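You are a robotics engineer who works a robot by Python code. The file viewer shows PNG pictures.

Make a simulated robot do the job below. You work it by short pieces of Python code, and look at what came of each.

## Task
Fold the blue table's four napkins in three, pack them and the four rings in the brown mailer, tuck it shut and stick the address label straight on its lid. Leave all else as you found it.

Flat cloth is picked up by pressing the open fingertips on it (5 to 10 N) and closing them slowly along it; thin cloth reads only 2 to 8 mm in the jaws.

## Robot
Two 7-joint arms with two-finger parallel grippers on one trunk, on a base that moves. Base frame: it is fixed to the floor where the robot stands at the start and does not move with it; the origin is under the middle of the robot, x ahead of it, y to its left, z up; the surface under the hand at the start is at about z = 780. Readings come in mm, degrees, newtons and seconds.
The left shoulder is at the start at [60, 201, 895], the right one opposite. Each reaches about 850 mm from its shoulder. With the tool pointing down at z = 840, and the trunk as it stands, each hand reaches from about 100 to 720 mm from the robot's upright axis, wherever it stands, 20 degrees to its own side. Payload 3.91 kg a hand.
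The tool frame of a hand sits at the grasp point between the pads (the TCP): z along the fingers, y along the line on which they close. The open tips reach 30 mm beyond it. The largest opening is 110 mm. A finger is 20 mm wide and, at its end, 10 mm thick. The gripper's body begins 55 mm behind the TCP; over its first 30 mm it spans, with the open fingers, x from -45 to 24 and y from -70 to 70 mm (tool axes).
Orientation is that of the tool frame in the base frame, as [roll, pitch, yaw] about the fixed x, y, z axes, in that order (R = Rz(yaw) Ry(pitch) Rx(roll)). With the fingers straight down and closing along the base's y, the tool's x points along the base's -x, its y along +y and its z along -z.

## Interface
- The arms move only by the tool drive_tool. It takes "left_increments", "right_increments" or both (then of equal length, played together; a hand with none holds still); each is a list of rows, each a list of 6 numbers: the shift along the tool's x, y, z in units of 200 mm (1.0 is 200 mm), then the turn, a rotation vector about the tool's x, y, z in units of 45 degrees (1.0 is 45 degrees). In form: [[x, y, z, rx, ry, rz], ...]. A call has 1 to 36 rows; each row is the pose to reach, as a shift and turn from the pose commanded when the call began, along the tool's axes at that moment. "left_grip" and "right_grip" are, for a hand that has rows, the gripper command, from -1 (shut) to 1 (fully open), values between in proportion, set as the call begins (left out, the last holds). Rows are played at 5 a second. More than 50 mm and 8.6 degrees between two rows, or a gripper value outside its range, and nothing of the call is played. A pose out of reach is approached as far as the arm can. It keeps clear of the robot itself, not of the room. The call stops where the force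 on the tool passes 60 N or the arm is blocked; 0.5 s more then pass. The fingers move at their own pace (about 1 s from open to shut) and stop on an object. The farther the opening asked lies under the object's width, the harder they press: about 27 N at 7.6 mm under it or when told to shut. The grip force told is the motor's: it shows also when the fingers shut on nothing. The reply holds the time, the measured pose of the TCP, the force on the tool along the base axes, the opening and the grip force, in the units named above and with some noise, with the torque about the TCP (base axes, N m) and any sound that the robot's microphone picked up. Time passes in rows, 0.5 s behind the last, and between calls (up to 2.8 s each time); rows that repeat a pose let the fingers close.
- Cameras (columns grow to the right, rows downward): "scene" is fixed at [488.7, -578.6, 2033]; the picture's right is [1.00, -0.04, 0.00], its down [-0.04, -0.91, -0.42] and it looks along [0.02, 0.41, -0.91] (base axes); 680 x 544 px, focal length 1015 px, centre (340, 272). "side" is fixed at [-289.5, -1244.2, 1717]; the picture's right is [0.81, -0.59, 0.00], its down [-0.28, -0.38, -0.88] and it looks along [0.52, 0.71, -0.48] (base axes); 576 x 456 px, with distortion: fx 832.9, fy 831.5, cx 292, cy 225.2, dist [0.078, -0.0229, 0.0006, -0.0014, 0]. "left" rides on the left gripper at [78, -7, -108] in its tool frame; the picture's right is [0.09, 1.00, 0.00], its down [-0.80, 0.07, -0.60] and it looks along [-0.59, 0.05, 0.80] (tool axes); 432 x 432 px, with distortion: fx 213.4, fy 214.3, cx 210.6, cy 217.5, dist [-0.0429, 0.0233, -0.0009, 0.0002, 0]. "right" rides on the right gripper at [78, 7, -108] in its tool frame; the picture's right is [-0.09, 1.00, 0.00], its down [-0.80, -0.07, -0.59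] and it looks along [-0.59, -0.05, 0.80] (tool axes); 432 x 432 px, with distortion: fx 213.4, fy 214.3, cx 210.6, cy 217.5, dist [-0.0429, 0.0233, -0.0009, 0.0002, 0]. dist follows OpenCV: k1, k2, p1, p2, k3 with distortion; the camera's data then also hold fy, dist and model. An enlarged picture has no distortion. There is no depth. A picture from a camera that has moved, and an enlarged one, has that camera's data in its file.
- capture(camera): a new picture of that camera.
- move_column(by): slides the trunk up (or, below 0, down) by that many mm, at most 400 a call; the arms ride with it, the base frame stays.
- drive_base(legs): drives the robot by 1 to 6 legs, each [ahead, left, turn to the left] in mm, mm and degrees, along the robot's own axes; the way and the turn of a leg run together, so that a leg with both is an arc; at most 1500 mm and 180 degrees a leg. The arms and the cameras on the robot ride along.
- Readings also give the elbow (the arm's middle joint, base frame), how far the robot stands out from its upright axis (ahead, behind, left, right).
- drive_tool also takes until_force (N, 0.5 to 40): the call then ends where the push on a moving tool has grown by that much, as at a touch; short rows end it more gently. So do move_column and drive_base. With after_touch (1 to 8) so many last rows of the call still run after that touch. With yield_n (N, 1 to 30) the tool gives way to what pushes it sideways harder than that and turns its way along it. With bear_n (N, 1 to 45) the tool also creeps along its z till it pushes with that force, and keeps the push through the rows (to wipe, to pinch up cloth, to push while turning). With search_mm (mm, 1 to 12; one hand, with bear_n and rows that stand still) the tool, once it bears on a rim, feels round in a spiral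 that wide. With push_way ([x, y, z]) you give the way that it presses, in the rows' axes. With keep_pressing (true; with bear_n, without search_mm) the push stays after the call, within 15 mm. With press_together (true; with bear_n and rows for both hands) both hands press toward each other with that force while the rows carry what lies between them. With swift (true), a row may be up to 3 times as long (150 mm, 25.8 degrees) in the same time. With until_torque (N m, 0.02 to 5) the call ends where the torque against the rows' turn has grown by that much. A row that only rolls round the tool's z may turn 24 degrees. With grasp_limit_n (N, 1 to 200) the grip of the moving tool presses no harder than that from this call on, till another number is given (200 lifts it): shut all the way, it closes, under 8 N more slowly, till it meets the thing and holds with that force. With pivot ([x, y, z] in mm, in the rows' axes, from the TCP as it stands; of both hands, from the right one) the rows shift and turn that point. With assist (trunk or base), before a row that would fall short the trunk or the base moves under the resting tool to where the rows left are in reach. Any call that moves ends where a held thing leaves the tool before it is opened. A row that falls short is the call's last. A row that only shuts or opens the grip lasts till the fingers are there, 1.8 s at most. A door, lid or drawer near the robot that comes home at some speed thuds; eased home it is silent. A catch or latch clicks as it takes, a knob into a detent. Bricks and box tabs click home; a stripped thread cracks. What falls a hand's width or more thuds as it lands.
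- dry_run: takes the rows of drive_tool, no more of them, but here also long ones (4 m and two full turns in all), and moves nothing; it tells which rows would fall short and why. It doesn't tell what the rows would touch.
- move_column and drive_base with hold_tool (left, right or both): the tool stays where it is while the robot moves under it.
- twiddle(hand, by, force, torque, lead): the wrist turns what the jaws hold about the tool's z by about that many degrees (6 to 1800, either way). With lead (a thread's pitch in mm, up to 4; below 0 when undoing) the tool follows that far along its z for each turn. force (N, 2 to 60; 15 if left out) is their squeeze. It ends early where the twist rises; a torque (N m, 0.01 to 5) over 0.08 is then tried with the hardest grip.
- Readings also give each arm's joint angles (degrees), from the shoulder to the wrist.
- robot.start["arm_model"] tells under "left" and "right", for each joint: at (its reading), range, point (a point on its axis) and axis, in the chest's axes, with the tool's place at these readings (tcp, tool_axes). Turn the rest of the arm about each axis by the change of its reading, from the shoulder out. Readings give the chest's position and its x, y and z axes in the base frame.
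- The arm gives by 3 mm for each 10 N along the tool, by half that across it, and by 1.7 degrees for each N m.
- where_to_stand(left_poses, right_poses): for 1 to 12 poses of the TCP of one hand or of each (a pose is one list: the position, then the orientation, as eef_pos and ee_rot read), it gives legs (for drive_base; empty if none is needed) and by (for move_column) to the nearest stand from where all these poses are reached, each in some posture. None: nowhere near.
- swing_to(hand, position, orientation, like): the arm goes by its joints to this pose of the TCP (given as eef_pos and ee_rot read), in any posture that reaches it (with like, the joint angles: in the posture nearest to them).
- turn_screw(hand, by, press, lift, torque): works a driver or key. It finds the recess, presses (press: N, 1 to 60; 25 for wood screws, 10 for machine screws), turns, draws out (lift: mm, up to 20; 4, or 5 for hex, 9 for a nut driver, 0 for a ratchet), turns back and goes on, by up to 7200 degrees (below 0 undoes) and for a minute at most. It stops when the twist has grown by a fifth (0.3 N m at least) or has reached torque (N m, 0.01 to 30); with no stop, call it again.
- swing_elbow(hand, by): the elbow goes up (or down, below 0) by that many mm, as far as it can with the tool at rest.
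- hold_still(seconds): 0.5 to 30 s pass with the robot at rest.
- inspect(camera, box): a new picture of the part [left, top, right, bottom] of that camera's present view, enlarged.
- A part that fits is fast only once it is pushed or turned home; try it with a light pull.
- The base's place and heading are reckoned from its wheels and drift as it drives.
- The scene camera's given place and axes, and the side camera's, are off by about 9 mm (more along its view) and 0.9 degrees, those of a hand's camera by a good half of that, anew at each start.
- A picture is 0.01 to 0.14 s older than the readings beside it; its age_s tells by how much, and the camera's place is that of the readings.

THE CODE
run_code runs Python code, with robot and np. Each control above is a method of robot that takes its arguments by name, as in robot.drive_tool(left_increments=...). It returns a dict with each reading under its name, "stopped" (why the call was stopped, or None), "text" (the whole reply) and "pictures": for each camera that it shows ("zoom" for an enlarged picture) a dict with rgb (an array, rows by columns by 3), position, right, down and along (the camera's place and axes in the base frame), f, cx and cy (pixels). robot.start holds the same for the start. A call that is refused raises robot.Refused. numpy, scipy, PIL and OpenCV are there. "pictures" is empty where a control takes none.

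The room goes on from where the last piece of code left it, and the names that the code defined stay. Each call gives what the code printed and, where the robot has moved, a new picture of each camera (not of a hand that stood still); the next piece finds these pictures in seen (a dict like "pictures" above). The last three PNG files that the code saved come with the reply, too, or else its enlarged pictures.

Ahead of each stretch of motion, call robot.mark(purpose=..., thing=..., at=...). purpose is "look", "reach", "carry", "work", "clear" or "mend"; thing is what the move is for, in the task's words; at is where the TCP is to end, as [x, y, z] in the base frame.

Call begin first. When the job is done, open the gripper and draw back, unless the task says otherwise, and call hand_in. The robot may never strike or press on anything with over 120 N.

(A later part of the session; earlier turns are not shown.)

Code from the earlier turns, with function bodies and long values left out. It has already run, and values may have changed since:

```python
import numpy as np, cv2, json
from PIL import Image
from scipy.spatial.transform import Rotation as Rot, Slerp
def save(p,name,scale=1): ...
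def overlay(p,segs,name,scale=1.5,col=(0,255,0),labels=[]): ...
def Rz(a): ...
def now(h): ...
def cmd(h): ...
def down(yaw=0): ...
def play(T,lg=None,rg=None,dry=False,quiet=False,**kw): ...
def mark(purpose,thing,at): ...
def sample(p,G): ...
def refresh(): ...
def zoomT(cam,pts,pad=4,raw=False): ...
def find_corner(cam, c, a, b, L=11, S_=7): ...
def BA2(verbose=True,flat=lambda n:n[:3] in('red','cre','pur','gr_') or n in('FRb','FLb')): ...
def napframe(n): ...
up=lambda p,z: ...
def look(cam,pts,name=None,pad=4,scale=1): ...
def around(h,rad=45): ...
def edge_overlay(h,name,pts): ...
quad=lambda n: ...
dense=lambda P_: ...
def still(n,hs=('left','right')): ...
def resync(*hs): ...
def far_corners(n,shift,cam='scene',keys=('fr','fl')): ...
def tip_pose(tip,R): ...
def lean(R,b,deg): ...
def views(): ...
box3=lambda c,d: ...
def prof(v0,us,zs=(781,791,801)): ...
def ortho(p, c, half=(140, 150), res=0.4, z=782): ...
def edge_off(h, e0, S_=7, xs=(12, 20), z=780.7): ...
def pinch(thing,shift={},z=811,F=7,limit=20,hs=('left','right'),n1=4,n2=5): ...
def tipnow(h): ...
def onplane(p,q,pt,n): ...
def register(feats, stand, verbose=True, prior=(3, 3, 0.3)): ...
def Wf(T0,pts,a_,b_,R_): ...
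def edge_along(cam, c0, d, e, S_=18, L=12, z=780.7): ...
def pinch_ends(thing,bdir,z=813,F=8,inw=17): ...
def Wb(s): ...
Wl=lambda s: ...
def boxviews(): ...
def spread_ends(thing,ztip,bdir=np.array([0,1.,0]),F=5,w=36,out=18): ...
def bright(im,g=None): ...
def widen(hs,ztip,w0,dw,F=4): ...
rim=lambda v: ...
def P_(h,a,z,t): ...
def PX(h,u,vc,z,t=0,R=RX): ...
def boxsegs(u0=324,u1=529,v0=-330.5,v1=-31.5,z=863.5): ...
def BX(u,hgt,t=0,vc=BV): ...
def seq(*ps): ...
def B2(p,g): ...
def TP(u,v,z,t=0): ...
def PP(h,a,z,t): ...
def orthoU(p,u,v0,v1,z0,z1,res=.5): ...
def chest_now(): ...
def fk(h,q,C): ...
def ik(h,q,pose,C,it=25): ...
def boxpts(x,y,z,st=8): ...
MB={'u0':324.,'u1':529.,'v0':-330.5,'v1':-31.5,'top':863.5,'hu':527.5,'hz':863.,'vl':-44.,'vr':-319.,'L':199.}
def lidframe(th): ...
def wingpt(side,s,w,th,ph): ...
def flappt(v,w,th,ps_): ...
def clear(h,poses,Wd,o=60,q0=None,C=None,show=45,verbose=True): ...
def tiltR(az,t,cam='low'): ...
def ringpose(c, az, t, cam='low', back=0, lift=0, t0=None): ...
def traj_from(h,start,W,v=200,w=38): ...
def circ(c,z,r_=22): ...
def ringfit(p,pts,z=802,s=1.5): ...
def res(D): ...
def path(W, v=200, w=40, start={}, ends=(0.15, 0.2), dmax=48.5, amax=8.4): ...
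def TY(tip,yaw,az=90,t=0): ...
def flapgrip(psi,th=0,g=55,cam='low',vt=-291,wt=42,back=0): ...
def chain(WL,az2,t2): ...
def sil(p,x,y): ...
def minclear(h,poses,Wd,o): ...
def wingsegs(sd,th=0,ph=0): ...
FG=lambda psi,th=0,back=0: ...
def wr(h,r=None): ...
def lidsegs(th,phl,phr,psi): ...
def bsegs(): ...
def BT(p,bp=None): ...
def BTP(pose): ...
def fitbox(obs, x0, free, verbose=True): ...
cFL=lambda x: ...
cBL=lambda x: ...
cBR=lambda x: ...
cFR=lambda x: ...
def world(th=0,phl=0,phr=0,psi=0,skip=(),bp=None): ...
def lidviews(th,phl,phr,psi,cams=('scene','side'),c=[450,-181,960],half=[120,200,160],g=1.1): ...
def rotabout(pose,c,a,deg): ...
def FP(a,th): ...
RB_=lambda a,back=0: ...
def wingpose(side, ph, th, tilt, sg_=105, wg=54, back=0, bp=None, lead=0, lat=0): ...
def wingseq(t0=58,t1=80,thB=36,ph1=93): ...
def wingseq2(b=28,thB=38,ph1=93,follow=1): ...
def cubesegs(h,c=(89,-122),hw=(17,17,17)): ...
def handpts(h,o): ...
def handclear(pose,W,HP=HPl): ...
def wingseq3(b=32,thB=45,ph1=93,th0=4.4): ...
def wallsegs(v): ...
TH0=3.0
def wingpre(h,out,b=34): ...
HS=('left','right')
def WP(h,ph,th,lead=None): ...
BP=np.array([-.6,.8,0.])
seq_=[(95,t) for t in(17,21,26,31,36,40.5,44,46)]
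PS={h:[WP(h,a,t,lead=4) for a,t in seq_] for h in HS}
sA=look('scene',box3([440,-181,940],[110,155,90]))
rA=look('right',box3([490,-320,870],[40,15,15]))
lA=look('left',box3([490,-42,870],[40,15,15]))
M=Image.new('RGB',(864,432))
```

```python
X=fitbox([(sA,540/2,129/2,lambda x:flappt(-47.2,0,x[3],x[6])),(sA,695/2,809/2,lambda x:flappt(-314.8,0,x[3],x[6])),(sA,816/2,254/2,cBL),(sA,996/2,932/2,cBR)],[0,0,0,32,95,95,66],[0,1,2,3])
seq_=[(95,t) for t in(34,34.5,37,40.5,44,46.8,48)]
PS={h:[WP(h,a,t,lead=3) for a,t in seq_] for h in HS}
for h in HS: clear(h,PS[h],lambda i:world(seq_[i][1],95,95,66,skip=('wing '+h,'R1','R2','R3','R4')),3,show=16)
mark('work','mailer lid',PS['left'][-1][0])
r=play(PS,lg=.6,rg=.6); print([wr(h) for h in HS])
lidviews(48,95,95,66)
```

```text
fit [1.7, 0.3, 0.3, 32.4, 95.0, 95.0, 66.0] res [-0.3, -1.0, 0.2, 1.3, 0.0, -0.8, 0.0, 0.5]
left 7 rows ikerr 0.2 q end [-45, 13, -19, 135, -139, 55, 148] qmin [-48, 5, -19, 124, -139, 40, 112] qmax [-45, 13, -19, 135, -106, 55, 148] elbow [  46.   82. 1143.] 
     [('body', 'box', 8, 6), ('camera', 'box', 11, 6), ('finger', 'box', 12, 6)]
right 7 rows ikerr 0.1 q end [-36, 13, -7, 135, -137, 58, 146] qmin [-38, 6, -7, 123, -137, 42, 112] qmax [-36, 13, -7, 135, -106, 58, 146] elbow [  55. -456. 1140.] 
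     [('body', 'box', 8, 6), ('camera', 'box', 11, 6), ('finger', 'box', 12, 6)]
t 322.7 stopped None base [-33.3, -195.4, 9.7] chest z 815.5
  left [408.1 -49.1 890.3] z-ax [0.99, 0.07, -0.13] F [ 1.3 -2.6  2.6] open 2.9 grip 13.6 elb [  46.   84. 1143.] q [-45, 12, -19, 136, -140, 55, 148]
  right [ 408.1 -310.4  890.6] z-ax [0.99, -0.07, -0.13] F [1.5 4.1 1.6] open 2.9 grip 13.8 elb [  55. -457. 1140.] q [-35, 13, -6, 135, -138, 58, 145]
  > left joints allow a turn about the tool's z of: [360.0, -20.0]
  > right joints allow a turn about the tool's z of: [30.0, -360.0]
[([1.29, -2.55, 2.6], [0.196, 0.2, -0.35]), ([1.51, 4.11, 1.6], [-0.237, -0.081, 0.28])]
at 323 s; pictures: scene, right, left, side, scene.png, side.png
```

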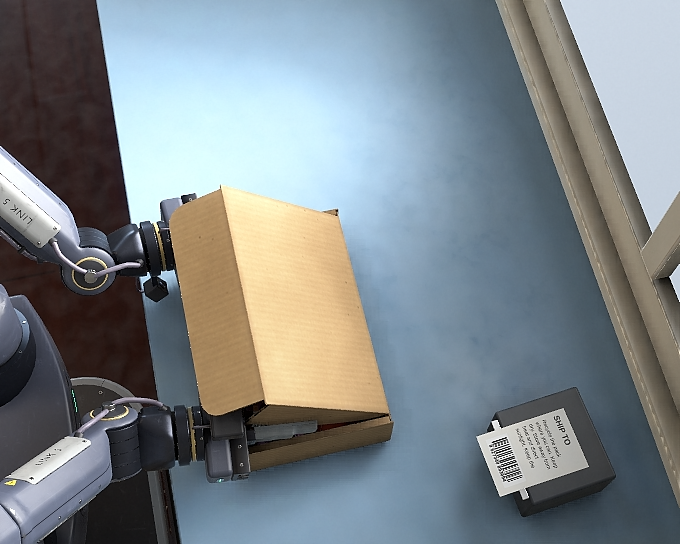

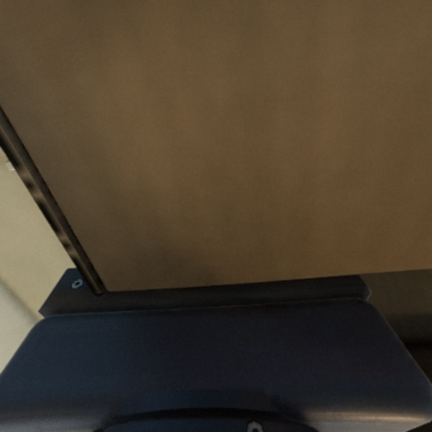

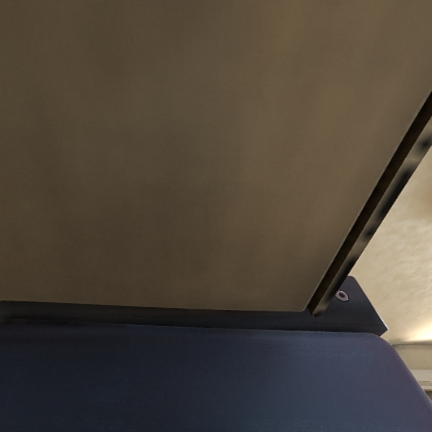

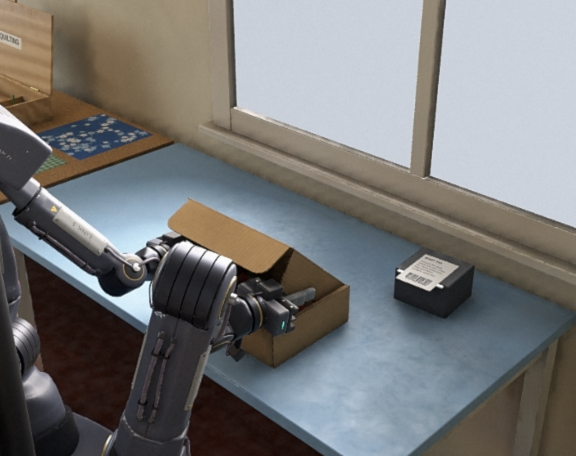

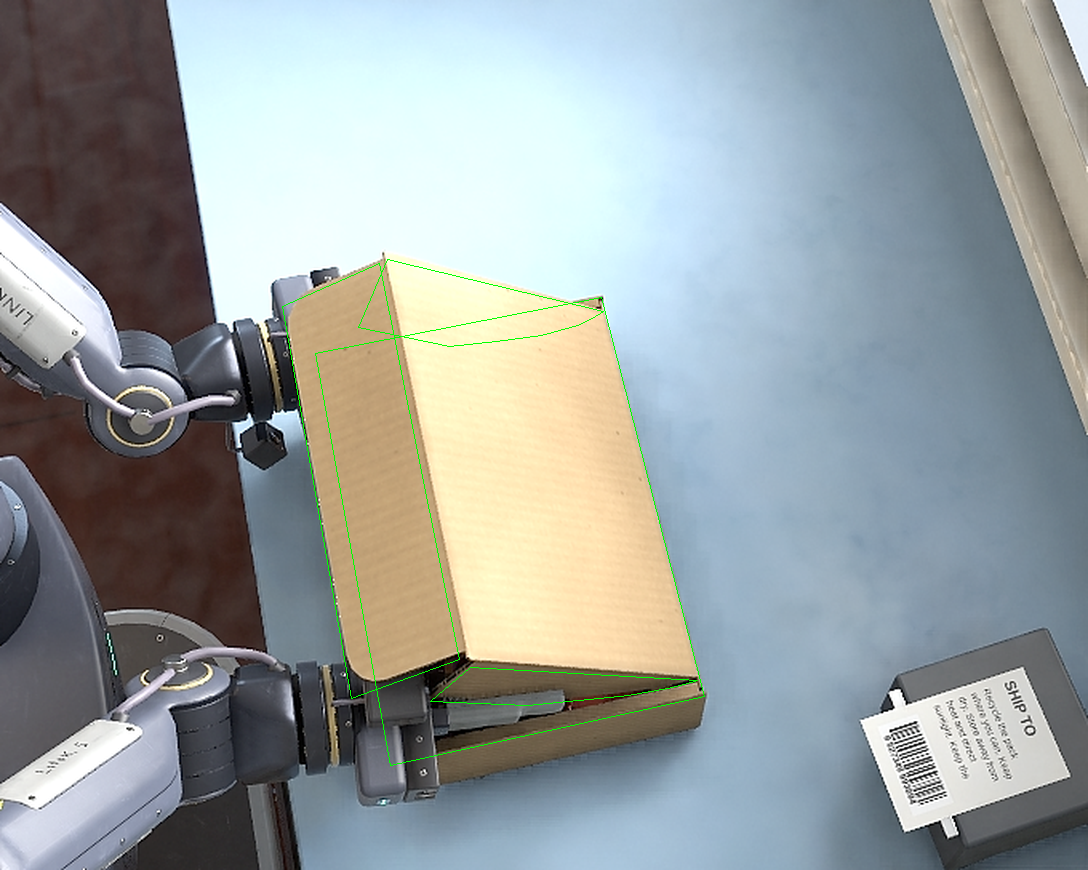

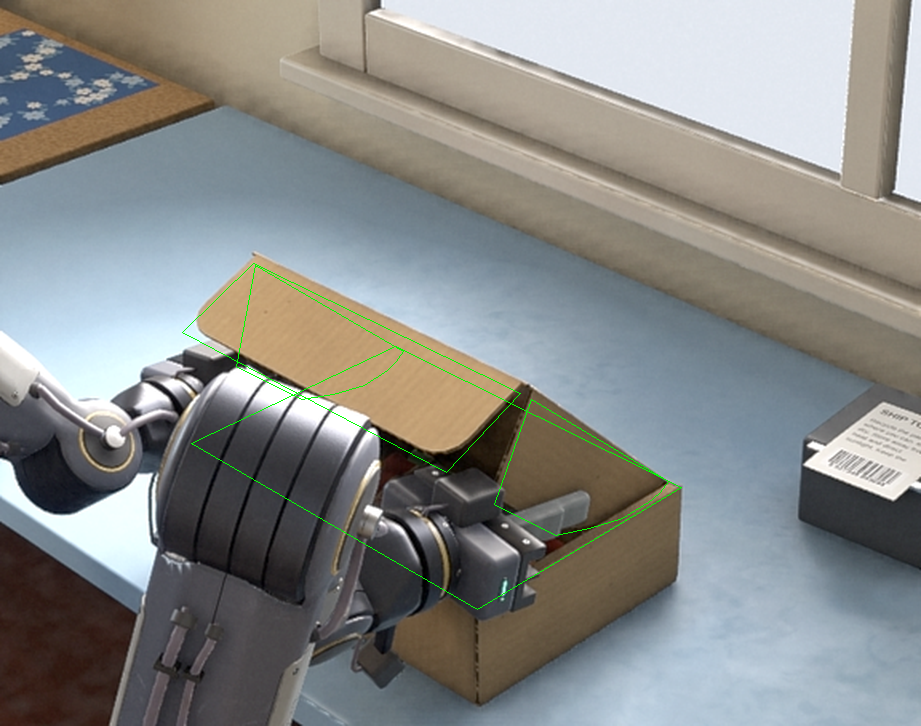

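```python
import inspect as _i
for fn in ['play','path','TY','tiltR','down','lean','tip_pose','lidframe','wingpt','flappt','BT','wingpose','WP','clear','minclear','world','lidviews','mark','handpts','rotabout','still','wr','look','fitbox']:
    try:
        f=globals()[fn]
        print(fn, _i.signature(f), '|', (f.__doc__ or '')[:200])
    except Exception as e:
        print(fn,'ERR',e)
print(MB, BP)
for h in HS: print(h, now(h), wr(h))
```

```text
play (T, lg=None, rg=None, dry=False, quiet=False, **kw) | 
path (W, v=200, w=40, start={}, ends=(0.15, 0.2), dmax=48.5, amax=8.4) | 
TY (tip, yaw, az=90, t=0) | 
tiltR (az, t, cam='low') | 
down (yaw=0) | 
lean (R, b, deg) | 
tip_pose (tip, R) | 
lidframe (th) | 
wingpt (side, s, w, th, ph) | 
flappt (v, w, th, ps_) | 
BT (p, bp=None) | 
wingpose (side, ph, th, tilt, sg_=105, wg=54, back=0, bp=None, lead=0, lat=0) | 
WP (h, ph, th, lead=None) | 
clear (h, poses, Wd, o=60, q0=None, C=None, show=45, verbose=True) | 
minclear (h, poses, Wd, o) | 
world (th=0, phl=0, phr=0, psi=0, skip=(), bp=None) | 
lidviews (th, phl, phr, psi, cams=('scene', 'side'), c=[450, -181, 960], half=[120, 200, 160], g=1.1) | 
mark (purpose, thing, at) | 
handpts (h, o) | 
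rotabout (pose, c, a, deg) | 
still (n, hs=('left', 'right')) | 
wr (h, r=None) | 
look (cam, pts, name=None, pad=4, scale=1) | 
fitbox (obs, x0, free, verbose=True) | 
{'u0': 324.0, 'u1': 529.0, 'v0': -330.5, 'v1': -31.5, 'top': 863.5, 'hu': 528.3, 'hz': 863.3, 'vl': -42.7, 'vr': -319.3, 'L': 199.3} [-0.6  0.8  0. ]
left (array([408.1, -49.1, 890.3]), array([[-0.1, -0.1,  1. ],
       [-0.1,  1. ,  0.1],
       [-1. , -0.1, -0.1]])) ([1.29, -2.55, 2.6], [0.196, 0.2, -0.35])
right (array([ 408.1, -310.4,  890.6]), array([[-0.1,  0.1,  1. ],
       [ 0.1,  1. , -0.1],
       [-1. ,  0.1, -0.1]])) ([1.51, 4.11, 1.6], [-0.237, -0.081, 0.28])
at 323 s; pictures: none, as the robot has not moved
```

```python
import dis
print('lidframe(45)',lidframe(45))
print('lidframe(90)',lidframe(90))
print('flappt', flappt(-181,0,45,66), flappt(-181,73,45,66), flappt(-181,73,0,0), flappt(-181,73,90,90))
print('wingpt', wingpt('left',105,54,45,95), wingpt('right',105,54,45,95))
print('tiltR(180,20,low)',tiltR(180,20,'low'))
print('tiltR(180,20,up)',tiltR(180,20,'up'))
print('down(0)',down(0))
print('TY',TY(np.array([400,0,900.]),0,180,20))
W=world(45.5,95,95,66)
print(type(W), W if not isinstance(W,(list,dict)) else (list(W.keys()) if isinstance(W,dict) else [w[0] if isinstance(w,(tuple,list)) else w for w in W]))
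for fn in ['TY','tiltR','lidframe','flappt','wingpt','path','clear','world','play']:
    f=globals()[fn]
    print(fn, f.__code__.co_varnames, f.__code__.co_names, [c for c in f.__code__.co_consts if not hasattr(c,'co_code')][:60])
lidviews(45.5,95,95,66)
```

```text
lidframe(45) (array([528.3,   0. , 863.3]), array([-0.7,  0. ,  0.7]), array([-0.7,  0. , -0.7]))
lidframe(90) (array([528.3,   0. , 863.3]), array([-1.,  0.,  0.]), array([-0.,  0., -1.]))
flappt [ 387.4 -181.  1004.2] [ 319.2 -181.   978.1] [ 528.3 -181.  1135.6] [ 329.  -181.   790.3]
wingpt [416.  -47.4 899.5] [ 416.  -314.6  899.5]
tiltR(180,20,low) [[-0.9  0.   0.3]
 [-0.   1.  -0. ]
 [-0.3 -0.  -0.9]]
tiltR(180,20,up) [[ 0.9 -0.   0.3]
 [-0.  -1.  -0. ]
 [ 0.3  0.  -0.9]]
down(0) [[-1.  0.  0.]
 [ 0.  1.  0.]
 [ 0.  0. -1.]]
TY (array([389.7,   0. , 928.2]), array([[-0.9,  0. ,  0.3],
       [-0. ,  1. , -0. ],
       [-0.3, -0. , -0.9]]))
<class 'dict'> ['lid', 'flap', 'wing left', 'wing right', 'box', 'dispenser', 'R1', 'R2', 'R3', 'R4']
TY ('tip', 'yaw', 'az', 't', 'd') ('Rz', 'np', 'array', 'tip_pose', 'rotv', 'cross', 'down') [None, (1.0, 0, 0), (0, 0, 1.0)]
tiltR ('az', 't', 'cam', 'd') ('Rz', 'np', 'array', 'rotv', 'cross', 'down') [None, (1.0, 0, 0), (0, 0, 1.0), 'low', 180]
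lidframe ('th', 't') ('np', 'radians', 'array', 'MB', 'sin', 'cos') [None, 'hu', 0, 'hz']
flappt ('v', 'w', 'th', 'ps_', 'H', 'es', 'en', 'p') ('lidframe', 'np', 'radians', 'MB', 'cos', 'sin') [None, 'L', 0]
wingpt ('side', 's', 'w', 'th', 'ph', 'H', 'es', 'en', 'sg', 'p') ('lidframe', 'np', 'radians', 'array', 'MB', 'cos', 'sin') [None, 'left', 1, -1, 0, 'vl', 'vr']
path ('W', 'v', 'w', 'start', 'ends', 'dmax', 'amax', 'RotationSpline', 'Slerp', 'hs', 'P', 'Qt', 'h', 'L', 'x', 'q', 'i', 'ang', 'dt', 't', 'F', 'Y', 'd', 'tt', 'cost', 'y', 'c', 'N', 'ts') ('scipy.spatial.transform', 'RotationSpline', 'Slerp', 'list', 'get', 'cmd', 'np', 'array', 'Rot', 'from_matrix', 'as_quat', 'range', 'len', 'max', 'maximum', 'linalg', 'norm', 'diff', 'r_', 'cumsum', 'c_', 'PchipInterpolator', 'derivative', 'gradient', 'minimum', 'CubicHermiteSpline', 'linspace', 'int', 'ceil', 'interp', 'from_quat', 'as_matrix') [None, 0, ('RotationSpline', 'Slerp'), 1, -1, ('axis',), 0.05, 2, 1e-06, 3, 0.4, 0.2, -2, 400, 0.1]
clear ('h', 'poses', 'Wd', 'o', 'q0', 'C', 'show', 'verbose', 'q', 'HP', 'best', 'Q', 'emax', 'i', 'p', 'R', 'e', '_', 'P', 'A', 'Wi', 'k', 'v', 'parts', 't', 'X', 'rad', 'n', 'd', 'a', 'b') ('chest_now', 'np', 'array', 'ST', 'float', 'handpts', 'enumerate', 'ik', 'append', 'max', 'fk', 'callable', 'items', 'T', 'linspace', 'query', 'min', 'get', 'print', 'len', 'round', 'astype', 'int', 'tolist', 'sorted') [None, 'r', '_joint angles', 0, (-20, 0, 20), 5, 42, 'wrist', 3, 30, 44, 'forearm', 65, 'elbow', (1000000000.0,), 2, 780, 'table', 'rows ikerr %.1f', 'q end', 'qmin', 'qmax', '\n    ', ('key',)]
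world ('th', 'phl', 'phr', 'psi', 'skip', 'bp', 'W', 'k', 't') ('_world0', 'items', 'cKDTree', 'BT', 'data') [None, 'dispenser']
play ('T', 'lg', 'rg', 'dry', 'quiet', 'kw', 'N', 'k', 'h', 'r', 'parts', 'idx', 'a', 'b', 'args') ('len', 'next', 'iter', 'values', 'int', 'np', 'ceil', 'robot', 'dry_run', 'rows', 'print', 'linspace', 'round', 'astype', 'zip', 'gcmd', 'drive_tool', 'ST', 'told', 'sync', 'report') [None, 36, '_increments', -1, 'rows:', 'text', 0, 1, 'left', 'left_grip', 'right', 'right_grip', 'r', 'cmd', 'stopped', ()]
at 323 s; pictures: scene.png, side.png
```

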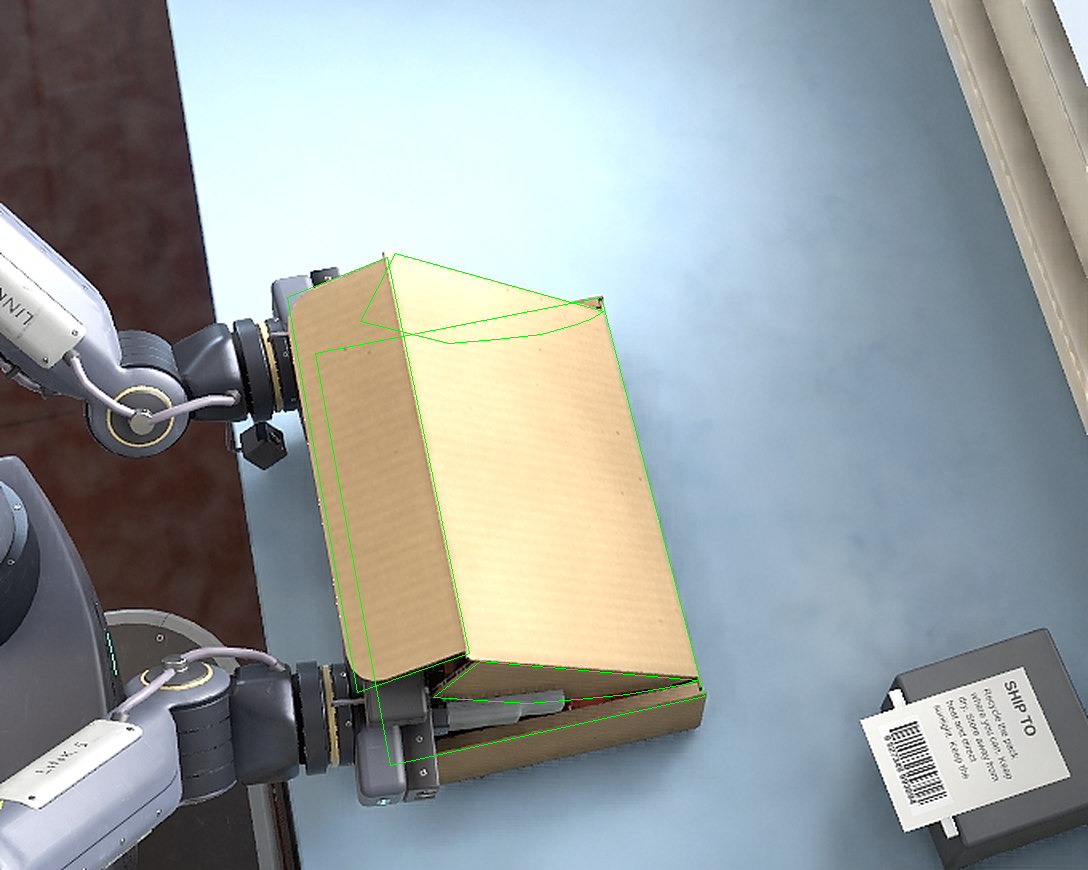

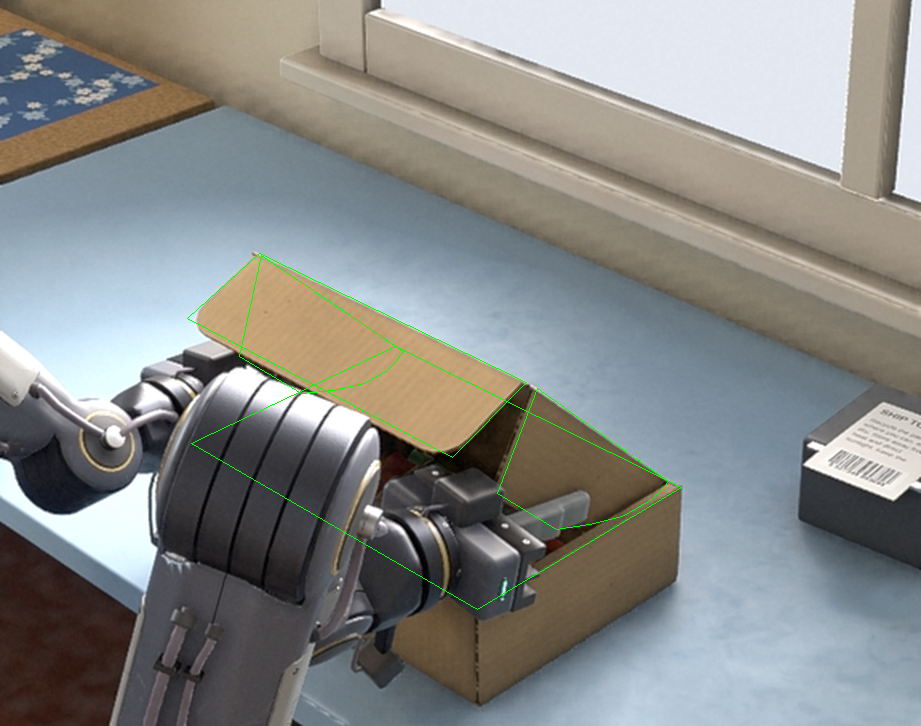

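```python
BP=np.array([0.5,0.5,0.1])
def Tpose(th,s=125,v=-181,tilt=20,off=0):
    H,es,en=lidframe(th)
    c=BT(H+s*es+np.array([0,v,0])-(1.4+off)*en)
    R=tiltR(180,tilt,'low')
    return (c-R@np.array([10,0,30.]),R)
p0,R0=cmd('left')
print(p0,R0, tipnow('left'))
z0=R0[:,2]
WL=[(p0-40*z0+np.array([0,5,0]),R0),
    (p0-92*z0+np.array([0,10,2]),R0),
    TY(np.array([335,25,925.]),0,180,75),
    TY(np.array([385,20,1010.]),0,180,42),
    TY(np.array([440,-100,1015.]),0,180,24),
    Tpose(45.5,off=22),Tpose(45.5,off=5)]
TL=path({'left':WL},v=170,w=40)
print(len(TL['left']))
W=world(45.5,90,95,66)
clear('left',TL['left'],W,o=20)
clear('left',TL['left'][6:-3],W,o=70)
play(TL,dry=True)
```

```text
[408.2 -47.7 890.3] [[-0.1 -0.1  1. ]
 [-0.1  1.   0.1]
 [-1.  -0.1 -0.1]] [437.8 -45.3 886.2]
19
left 19 rows ikerr 0.1 q end [-52, 33, -22, 61, -15, 82, 31] qmin [-55, -29, -25, 54, -136, 42, 25] qmax [-46, 35, -12, 148, -15, 87, 146] elbow [ 109.  -21. 1131.] 
     [('finger', 'wing left', 6, 0), ('finger', 'lid', 7, 18), ('body', 'box', 11, 0), ('finger', 'box', 13, 0), ('body', 'wing left', 19, 0), ('finger', 'flap', 20, 11), ('camera', 'box', 26, 0), ('body', 'flap', 26, 1), ('camera', 'table', 27, 0), ('body', 'lid', 33, 18), ('link', 'box', 35, 0), ('link', 'flap', 37, 0)]
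left 10 rows ikerr 0.2 q end [-49, 31, -21, 56, -17, 87, 28] qmin [-52, -28, -23, 56, -83, 41, 26] qmax [-45, 31, -11, 135, -17, 87, 70] elbow [ 109.   -6. 1133.] 
     [('finger', 'lid', 12, 5), ('finger', 'flap', 13, 5), ('finger', 'wing left', 13, 5)]
19 rows: every row is in reach
at 323 s; pictures: scene, side
```

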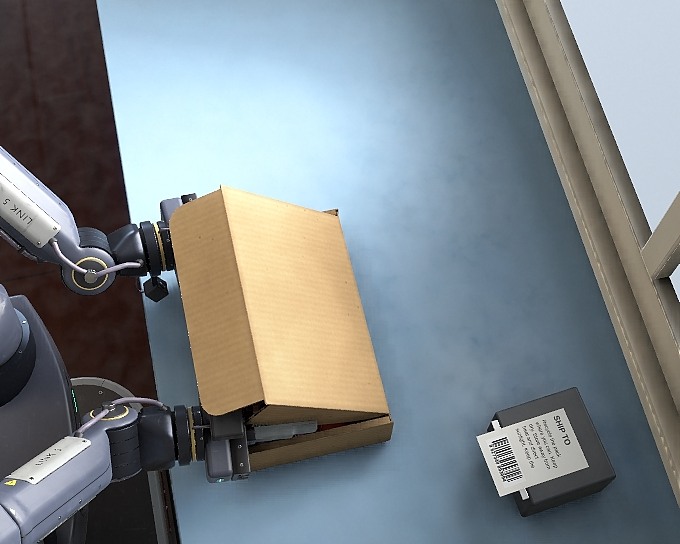

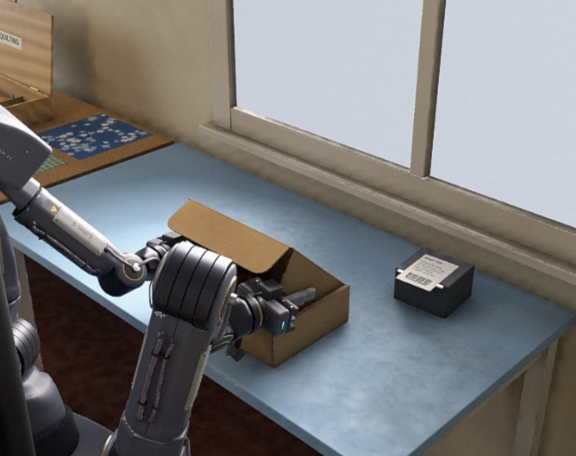

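```python
p0,R0=cmd('left'); z0=R0[:,2]
pa=p0+np.array([0,3,0.5])
WL=[(pa-40*z0+np.array([0,3,0]),R0),
    (pa-92*z0+np.array([0,10,2]),R0),
    TY(np.array([338,36,925.]),0,180,75),
    TY(np.array([388,36,1008.]),0,180,42),
    TY(np.array([430,-30,1030.]),0,180,29)]
TL=path({'left':WL},v=160,w=36,start={'left':(pa,R0)},ends=(0.15,0.8))
rowsA=[(p0+np.array([0,1,0]),R0),(pa,R0),(pa,R0)]+TL['left']
W=world(45.5,90,95,66)
clear('left',rowsA,W,o=20)
mark('clear','mailer wing',[430,-30,1030])
r=play({'left':rowsA},lg=20)
print(wr('left'),wr('right'))
lidviews(45.5,90,95,66)
```

```text
left 21 rows ikerr 0.1 q end [-51, 12, -26, 71, -24, 80, 21] qmin [-55, -30, -26, 71, -139, 38, 21] qmax [-43, 12, -12, 148, -24, 80, 148] elbow [  39.   81. 1145.] 
     [('body', 'wing left', 4, 1), ('finger', 'wing left', 5, 0), ('body', 'box', 8, 0), ('finger', 'box', 11, 0), ('camera', 'box', 12, 1), ('link', 'box', 19, 0), ('camera', 'table', 24, 0), ('body', 'flap', 26, 4), ('link', 'flap', 33, 1), ('finger', 'lid', 34, 18), ('finger', 'flap', 36, 18)]
t 328.1 stopped None base [-33.3, -195.4, 9.7] chest z 815.4
  left [ 414.9  -30.  1056.2] z-ax [0.49, -0.0, -0.87] F [-0.   0.4 -0.2] open 20.0 grip 0.0 elb [  38.   85. 1144.] q [-49, 11, -24, 71, -25, 80, 22]
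  right [ 407.7 -312.   890.7] z-ax [0.99, -0.08, -0.14] F [0.9 0.9 3.4] open 2.8 grip 13.3 elb [  54. -458. 1140.] q [-35, 13, -6, 135, -137, 58, 145]
  > left joints allow a turn about the tool's z of: [190.0, -200.0]
([-0.03, 0.41, -0.2], [-0.061, 0.0, -0.03]) ([0.86, 0.87, 3.4], [-0.223, 0.119, -0.02])
at 328 s; pictures: scene, left, side, scene.png, side.png
```

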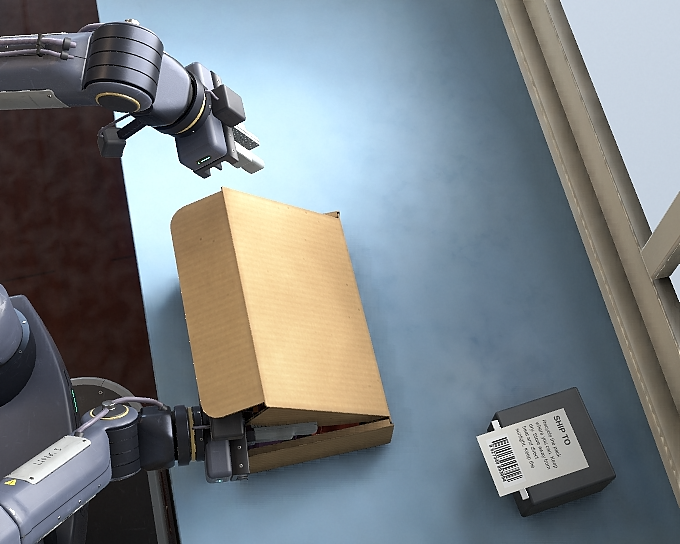

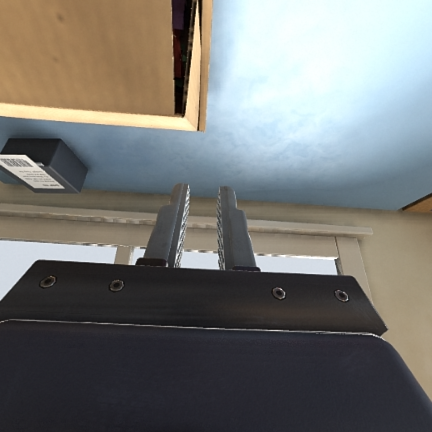

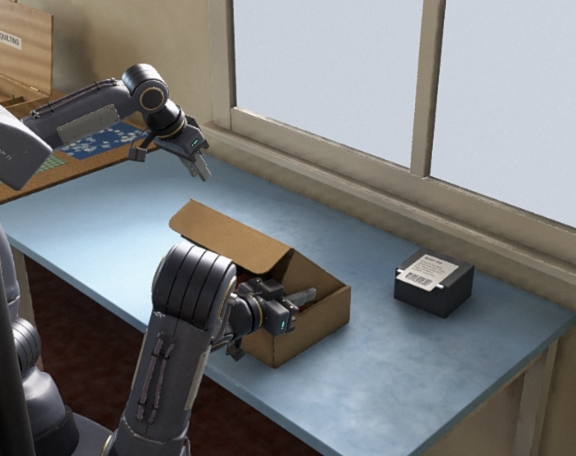

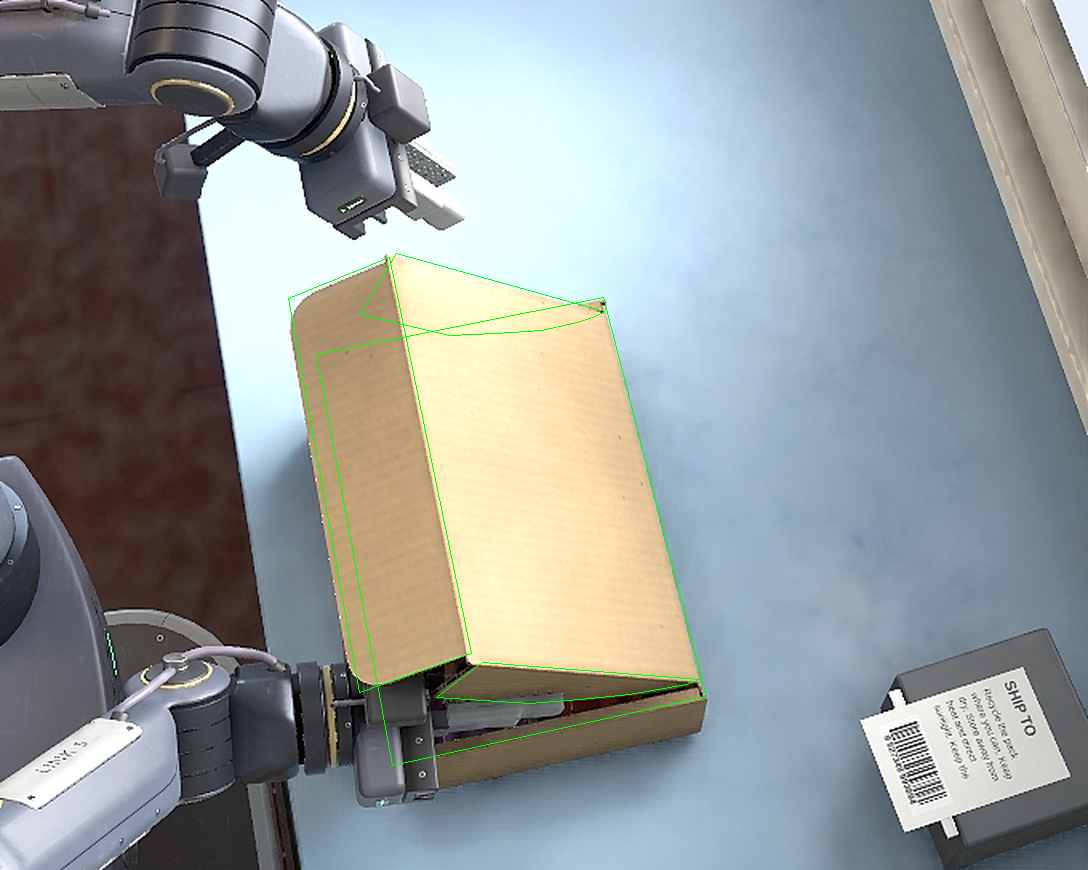

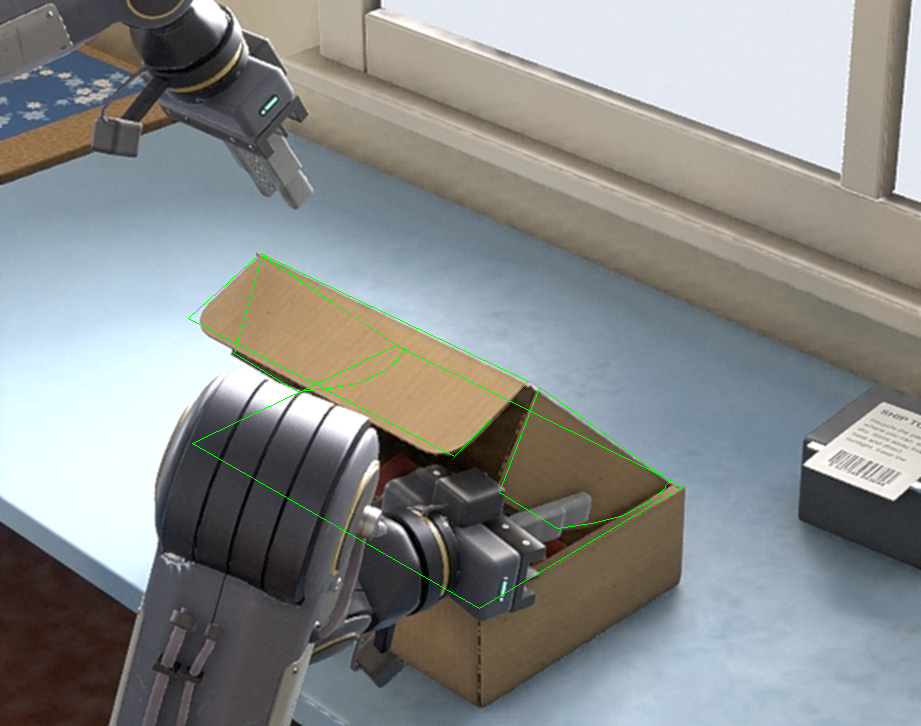

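```python
p=look('left',[[400,-20,860],[540,-20,860],[400,-80,900],[540,-80,860],[380,-40,960]],'l1.png')
p=look('right',[[420,-260,820],[520,-340,860],[420,-340,900],[520,-200,860],[330,-200,800]],'r1.png')
p=robot.capture(camera='right')
```

```text
at 328 s; pictures: l1.png, r1.png
```

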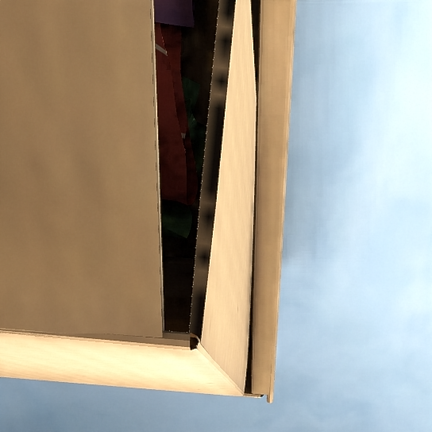

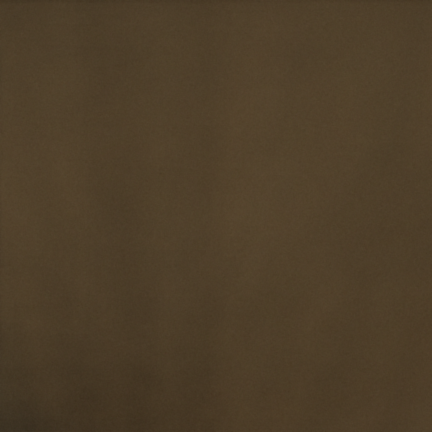

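```python
WL=[TY(np.array([458,-120,1018.]),0,180,23),Tpose(45.5,off=22),Tpose(45.5,off=6),Tpose(45.5,off=0)]
TL=path({'left':WL},v=130,w=36,ends=(0.5,0.08))
rowsA=TL['left']
print([np.round(x[0],1).tolist() for x in rowsA])
W=world(45.5,90,95,66)
clear('left',rowsA,W,o=80)
mark('reach','mailer lid',rowsA[-1][0])
rowsA=rowsA[:-1]+[Tpose(45.5,off=3),Tpose(45.5,off=0)]
r=play({'left':rowsA},lg=80)
print(wr('left'),wr('right'))
lidviews(45.5,90,95,66)
```

```text
[[418.3, -37.5, 1055.5], [422.7, -48.4, 1054.6], [428.0, -62.1, 1053.4], [433.8, -77.5, 1051.9], [439.4, -94.1, 1049.8], [444.2, -111.0, 1047.3], [448.0, -129.0, 1042.8], [451.7, -154.1, 1029.3], [454.5, -175.3, 1011.0], [450.0, -180.5, 992.7], [439.8, -180.5, 983.5]]
left 11 rows ikerr 0.0 q end [-51, 32, -21, 62, -17, 81, 32] qmin [-51, 13, -23, 52, -24, 81, 22] qmax [-48, 35, -20, 69, -16, 88, 32] elbow [ 108.  -16. 1132.] 
     [('finger', 'lid', 3, 10), ('body', 'flap', 27, 10), ('body', 'lid', 28, 10), ('finger', 'flap', 33, 10)]
t 330.8 stopped None base [-33.3, -195.4, 9.7] chest z 815.7
  left [ 439.6 -181.4  984.3] z-ax [0.34, -0.0, -0.94] F [ 0.2  0.2 -0.1] open 79.8 grip 0.1 elb [ 106.  -19. 1133.] q [-52, 32, -23, 62, -16, 81, 32]
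  right [ 407.9 -312.5  890.6] z-ax [0.99, -0.08, -0.14] F [1.7 1.1 3.4] open 2.8 grip 13.1 elb [  54. -457. 1140.] q [-35, 13, -6, 135, -137, 58, 145]
  > left joints allow a turn about the tool's z of: [220.0, -170.0]
([0.23, 0.16, -0.1], [-0.026, 0.025, -0.01]) ([1.71, 1.13, 3.4], [-0.233, 0.121, -0.04])
at 331 s; pictures: scene, left, side, scene.png, side.png
```

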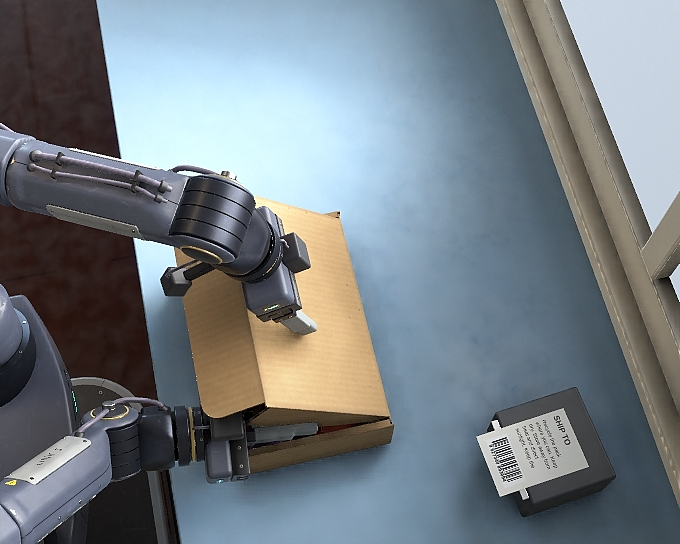

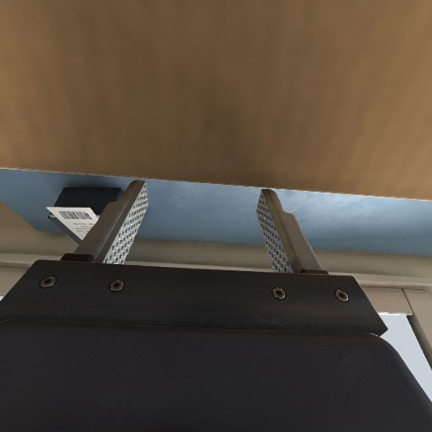

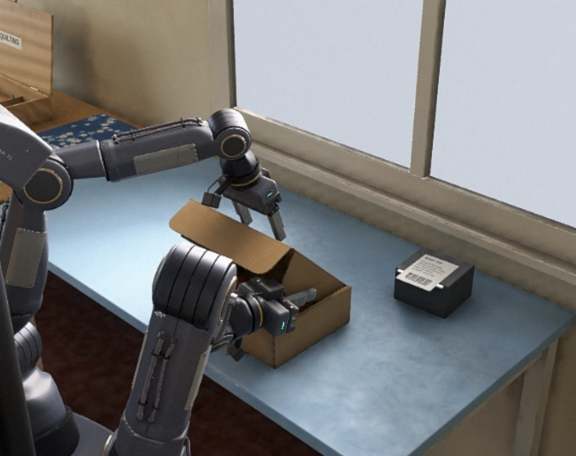

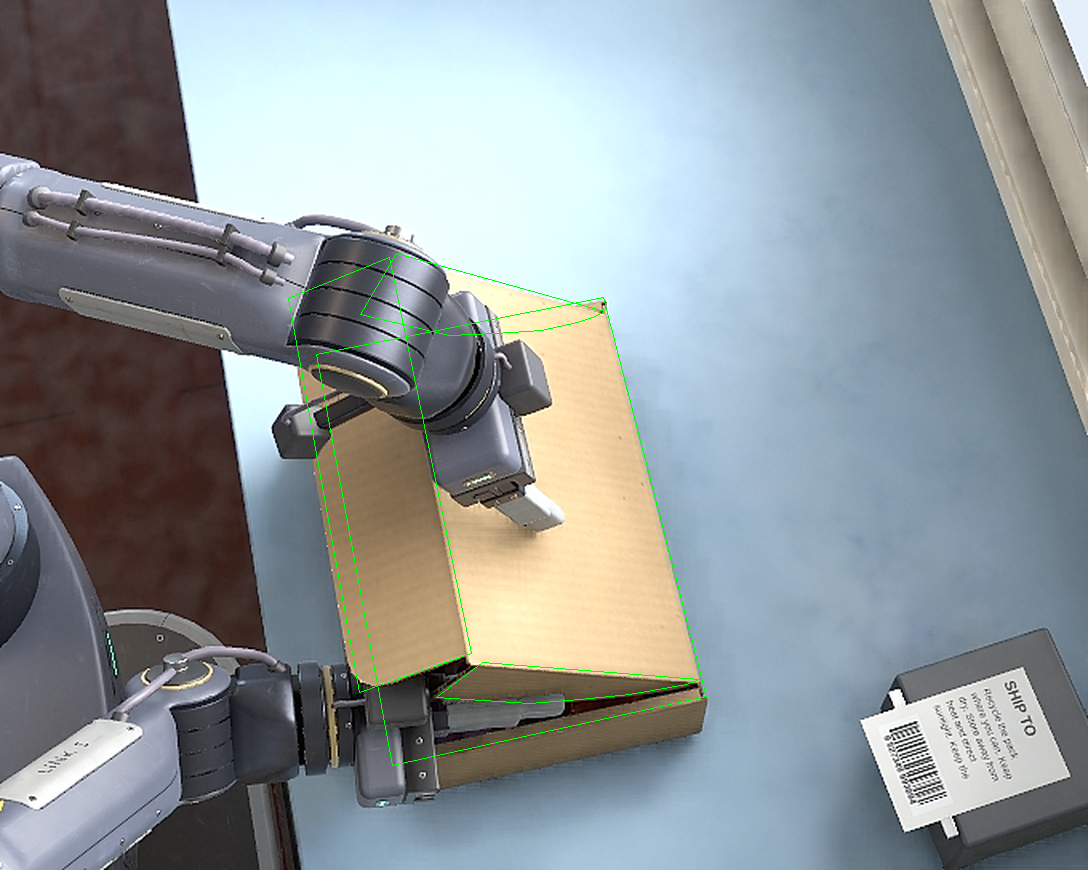

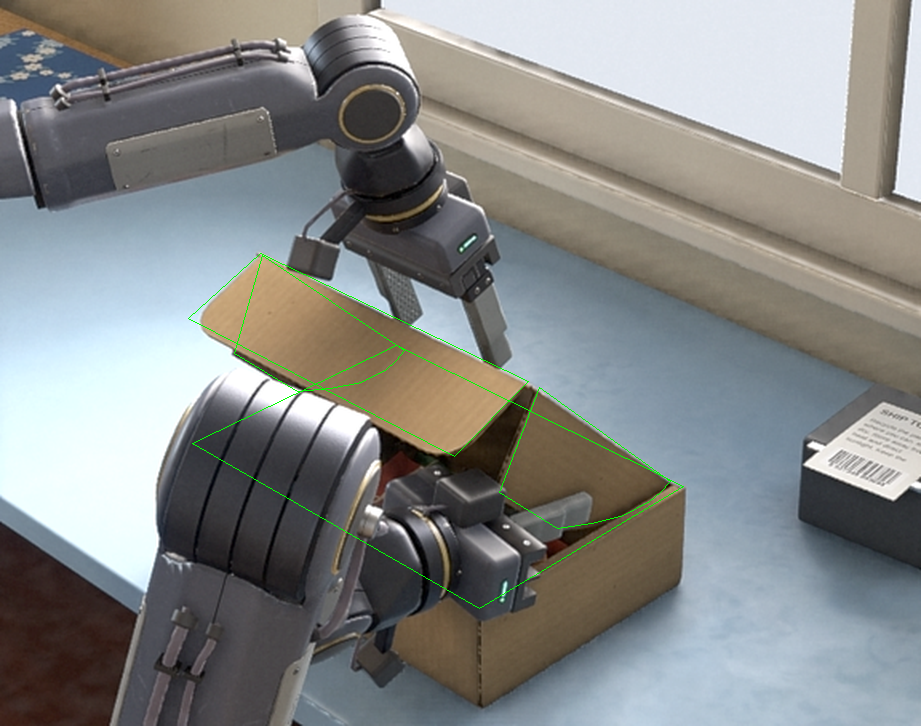

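```python
from scipy.spatial import cKDTree
RF=tiltR(208,58,'low')
def Fpose(th,ps,w=42,v=-181,off=0,R=None,o=20):
    R=RF if R is None else R
    a=np.radians(th+ps); n=np.array([np.cos(a),0,np.sin(a)])  # outer normal
    c=BT(flappt(v,w,th,ps))+n*(1.4+off)
    cs=np.array([[sx*10,sy*(o/2+9),0] for sx in(-1,1) for sy in(-1,1)])@R.T
    d=cs@n; k=np.argmin(d)
    tip=c-n*d[k]; tip[1]=c[1]-cs[k][1]
    return tip_pose(tip,R)
for th,ps,w in [(64,66,44),(64,85,44),(64,108,44),(68,108,42),(72,108,36)]:
    P=Fpose(th,ps,w); tip=P[0]+30*P[1][:,2]
    cs=tip+np.array([[sx*10,sy*19,0] for sx in(-1,1) for sy in(-1,1)])@RF.T
    print(th,ps,'tip',tip,'flap tip',flappt(-181,73,th,ps),'\n',cs)
def hh(PL,PR,ol=80,orr=20):
    A=handpts('left',ol);B=handpts('right',orr); best=(1e9,)
    for i,(a,b) in enumerate(zip(PL,PR)):
        for ka,va in A.items():
            t=cKDTree(va@a[1].T+a[0])
            for kb,vb in B.items():
                d=t.query(vb@b[1].T+b[0])[0].min()
                if d<best[0]: best=(round(d,1),i,ka,kb)
    return best
p0,R0=cmd('right'); z0=R0[:,2]; print(p0,R0)
pa=p0+np.array([0,-4,0.5])
WR=[(pa-40*z0+np.array([0,-2,0]),R0),
    (pa-92*z0+np.array([0,-9,2]),R0),
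    TY(np.array([325,-375,912.]),8,188,76),
    TY(np.array([285,-375,945.]),20,200,64),
    TY(np.array([275,-290,955.]),28,208,58),
    Fpose(64,66,44,off=22)]
print(TY(np.array([275,-290,955.]),28,208,58)[1]-RF)
TR=path({'right':WR},v=150,w=36,start={'right':(pa,R0)},ends=(0.15,0.3))['right']
for i,x in enumerate(TR): print(i,np.round(x[0]+30*x[1][:,2],0))
clear('right',TR,world(47,90,90,66),o=20)
clear('right',TR[7:],world(64,90,90,66),o=20)
```

```text
64 66 tip [ 309.1 -161.4  930.5] flap tip [ 293.2 -181.   903.7] 
 [[ 322.7 -175.7  939. ]
 [ 304.9 -142.2  939. ]
 [ 313.4 -180.7  922. ]
 [ 295.5 -147.1  922. ]]
64 85 tip [ 318.9 -161.4  917.8] flap tip [ 311.6 -181.   888.1] 
 [[ 332.5 -175.7  926.3]
 [ 314.7 -142.1  926.3]
 [ 323.2 -180.7  909.3]
 [ 305.3 -147.1  909.3]]
64 108 tip [ 330.  -166.4  909. ] flap tip [ 339.  -181.   878.4] 
 [[ 343.6 -180.6  917.5]
 [ 325.8 -147.1  917.5]
 [ 334.2 -185.6  900.5]
 [ 316.4 -152.1  900.5]]
68 108 tip [ 326.7 -166.4  897.1] flap tip [ 338.4 -181.   865.1] 
 [[ 340.3 -180.6  905.5]
 [ 322.5 -147.1  905.5]
 [ 331.  -185.6  888.6]
 [ 313.1 -152.1  888.6]]
72 108 tip [ 324.3 -166.4  888.9] flap tip [ 338.8 -181.   851.9] 
 [[ 337.9 -180.7  897.4]
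 [ 320.  -147.1  897.4]
 [ 328.5 -185.6  880.4]
 [ 310.7 -152.1  880.4]]
[ 408.2 -312.7  890.3] [[-0.1  0.1  1. ]
 [ 0.1  1.  -0.1]
 [-1.   0.1 -0.1]]
[[0. 0. 0.]
 [0. 0. 0.]
 [0. 0. 0.]]
0 [ 424. -319.  889.]
1 [ 402. -318.  892.]
2 [ 374. -319.  896.]
3 [ 347. -321.  901.]
4 [ 337. -342.  906.]
5 [ 330. -369.  909.]
6 [ 317. -376.  918.]
7 [ 297. -376.  934.]
8 [ 285. -375.  945.]
9 [ 280. -355.  950.]
10 [ 276. -318.  954.]
11 [ 275. -287.  955.]
12 [ 277. -261.  954.]
13 [ 280. -234.  953.]
14 [ 285. -209.  951.]
15 [ 289. -187.  950.]
16 [ 293. -170.  948.]
17 [ 295. -161.  947.]
right 18 rows ikerr 0.1 q end [-48, -6, 10, 123, -58, 38, 61] qmin [-53, -43, -14, 123, -136, 14, 22] qmax [-21, 11, 10, 149, -42, 64, 145] elbow [ -30. -524. 1123.] 
     [('finger', 'wing right', 7, 0), ('body', 'box', 11, 0), ('finger', 'box', 14, 0), ('finger', 'flap', 17, 17), ('body', 'wing right', 17, 0), ('body', 'flap', 20, 0), ('camera', 'box', 25, 0), ('camera', 'table', 27, 0), ('link', 'flap', 30, 0), ('link', 'box', 34, 0), ('finger', 'lid', 42, 0)]
right 11 rows ikerr 0.0 q end [-47, -6, 11, 123, -58, 38, 61] qmin [-53, -42, -14, 123, -58, 28, 22] qmax [-38, -6, 11, 139, -41, 44, 61] elbow [ -31. -524. 1123.] 
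     [('finger', 'flap', 23, 10)]
at 331 s; pictures: none, as the robot has not moved
```

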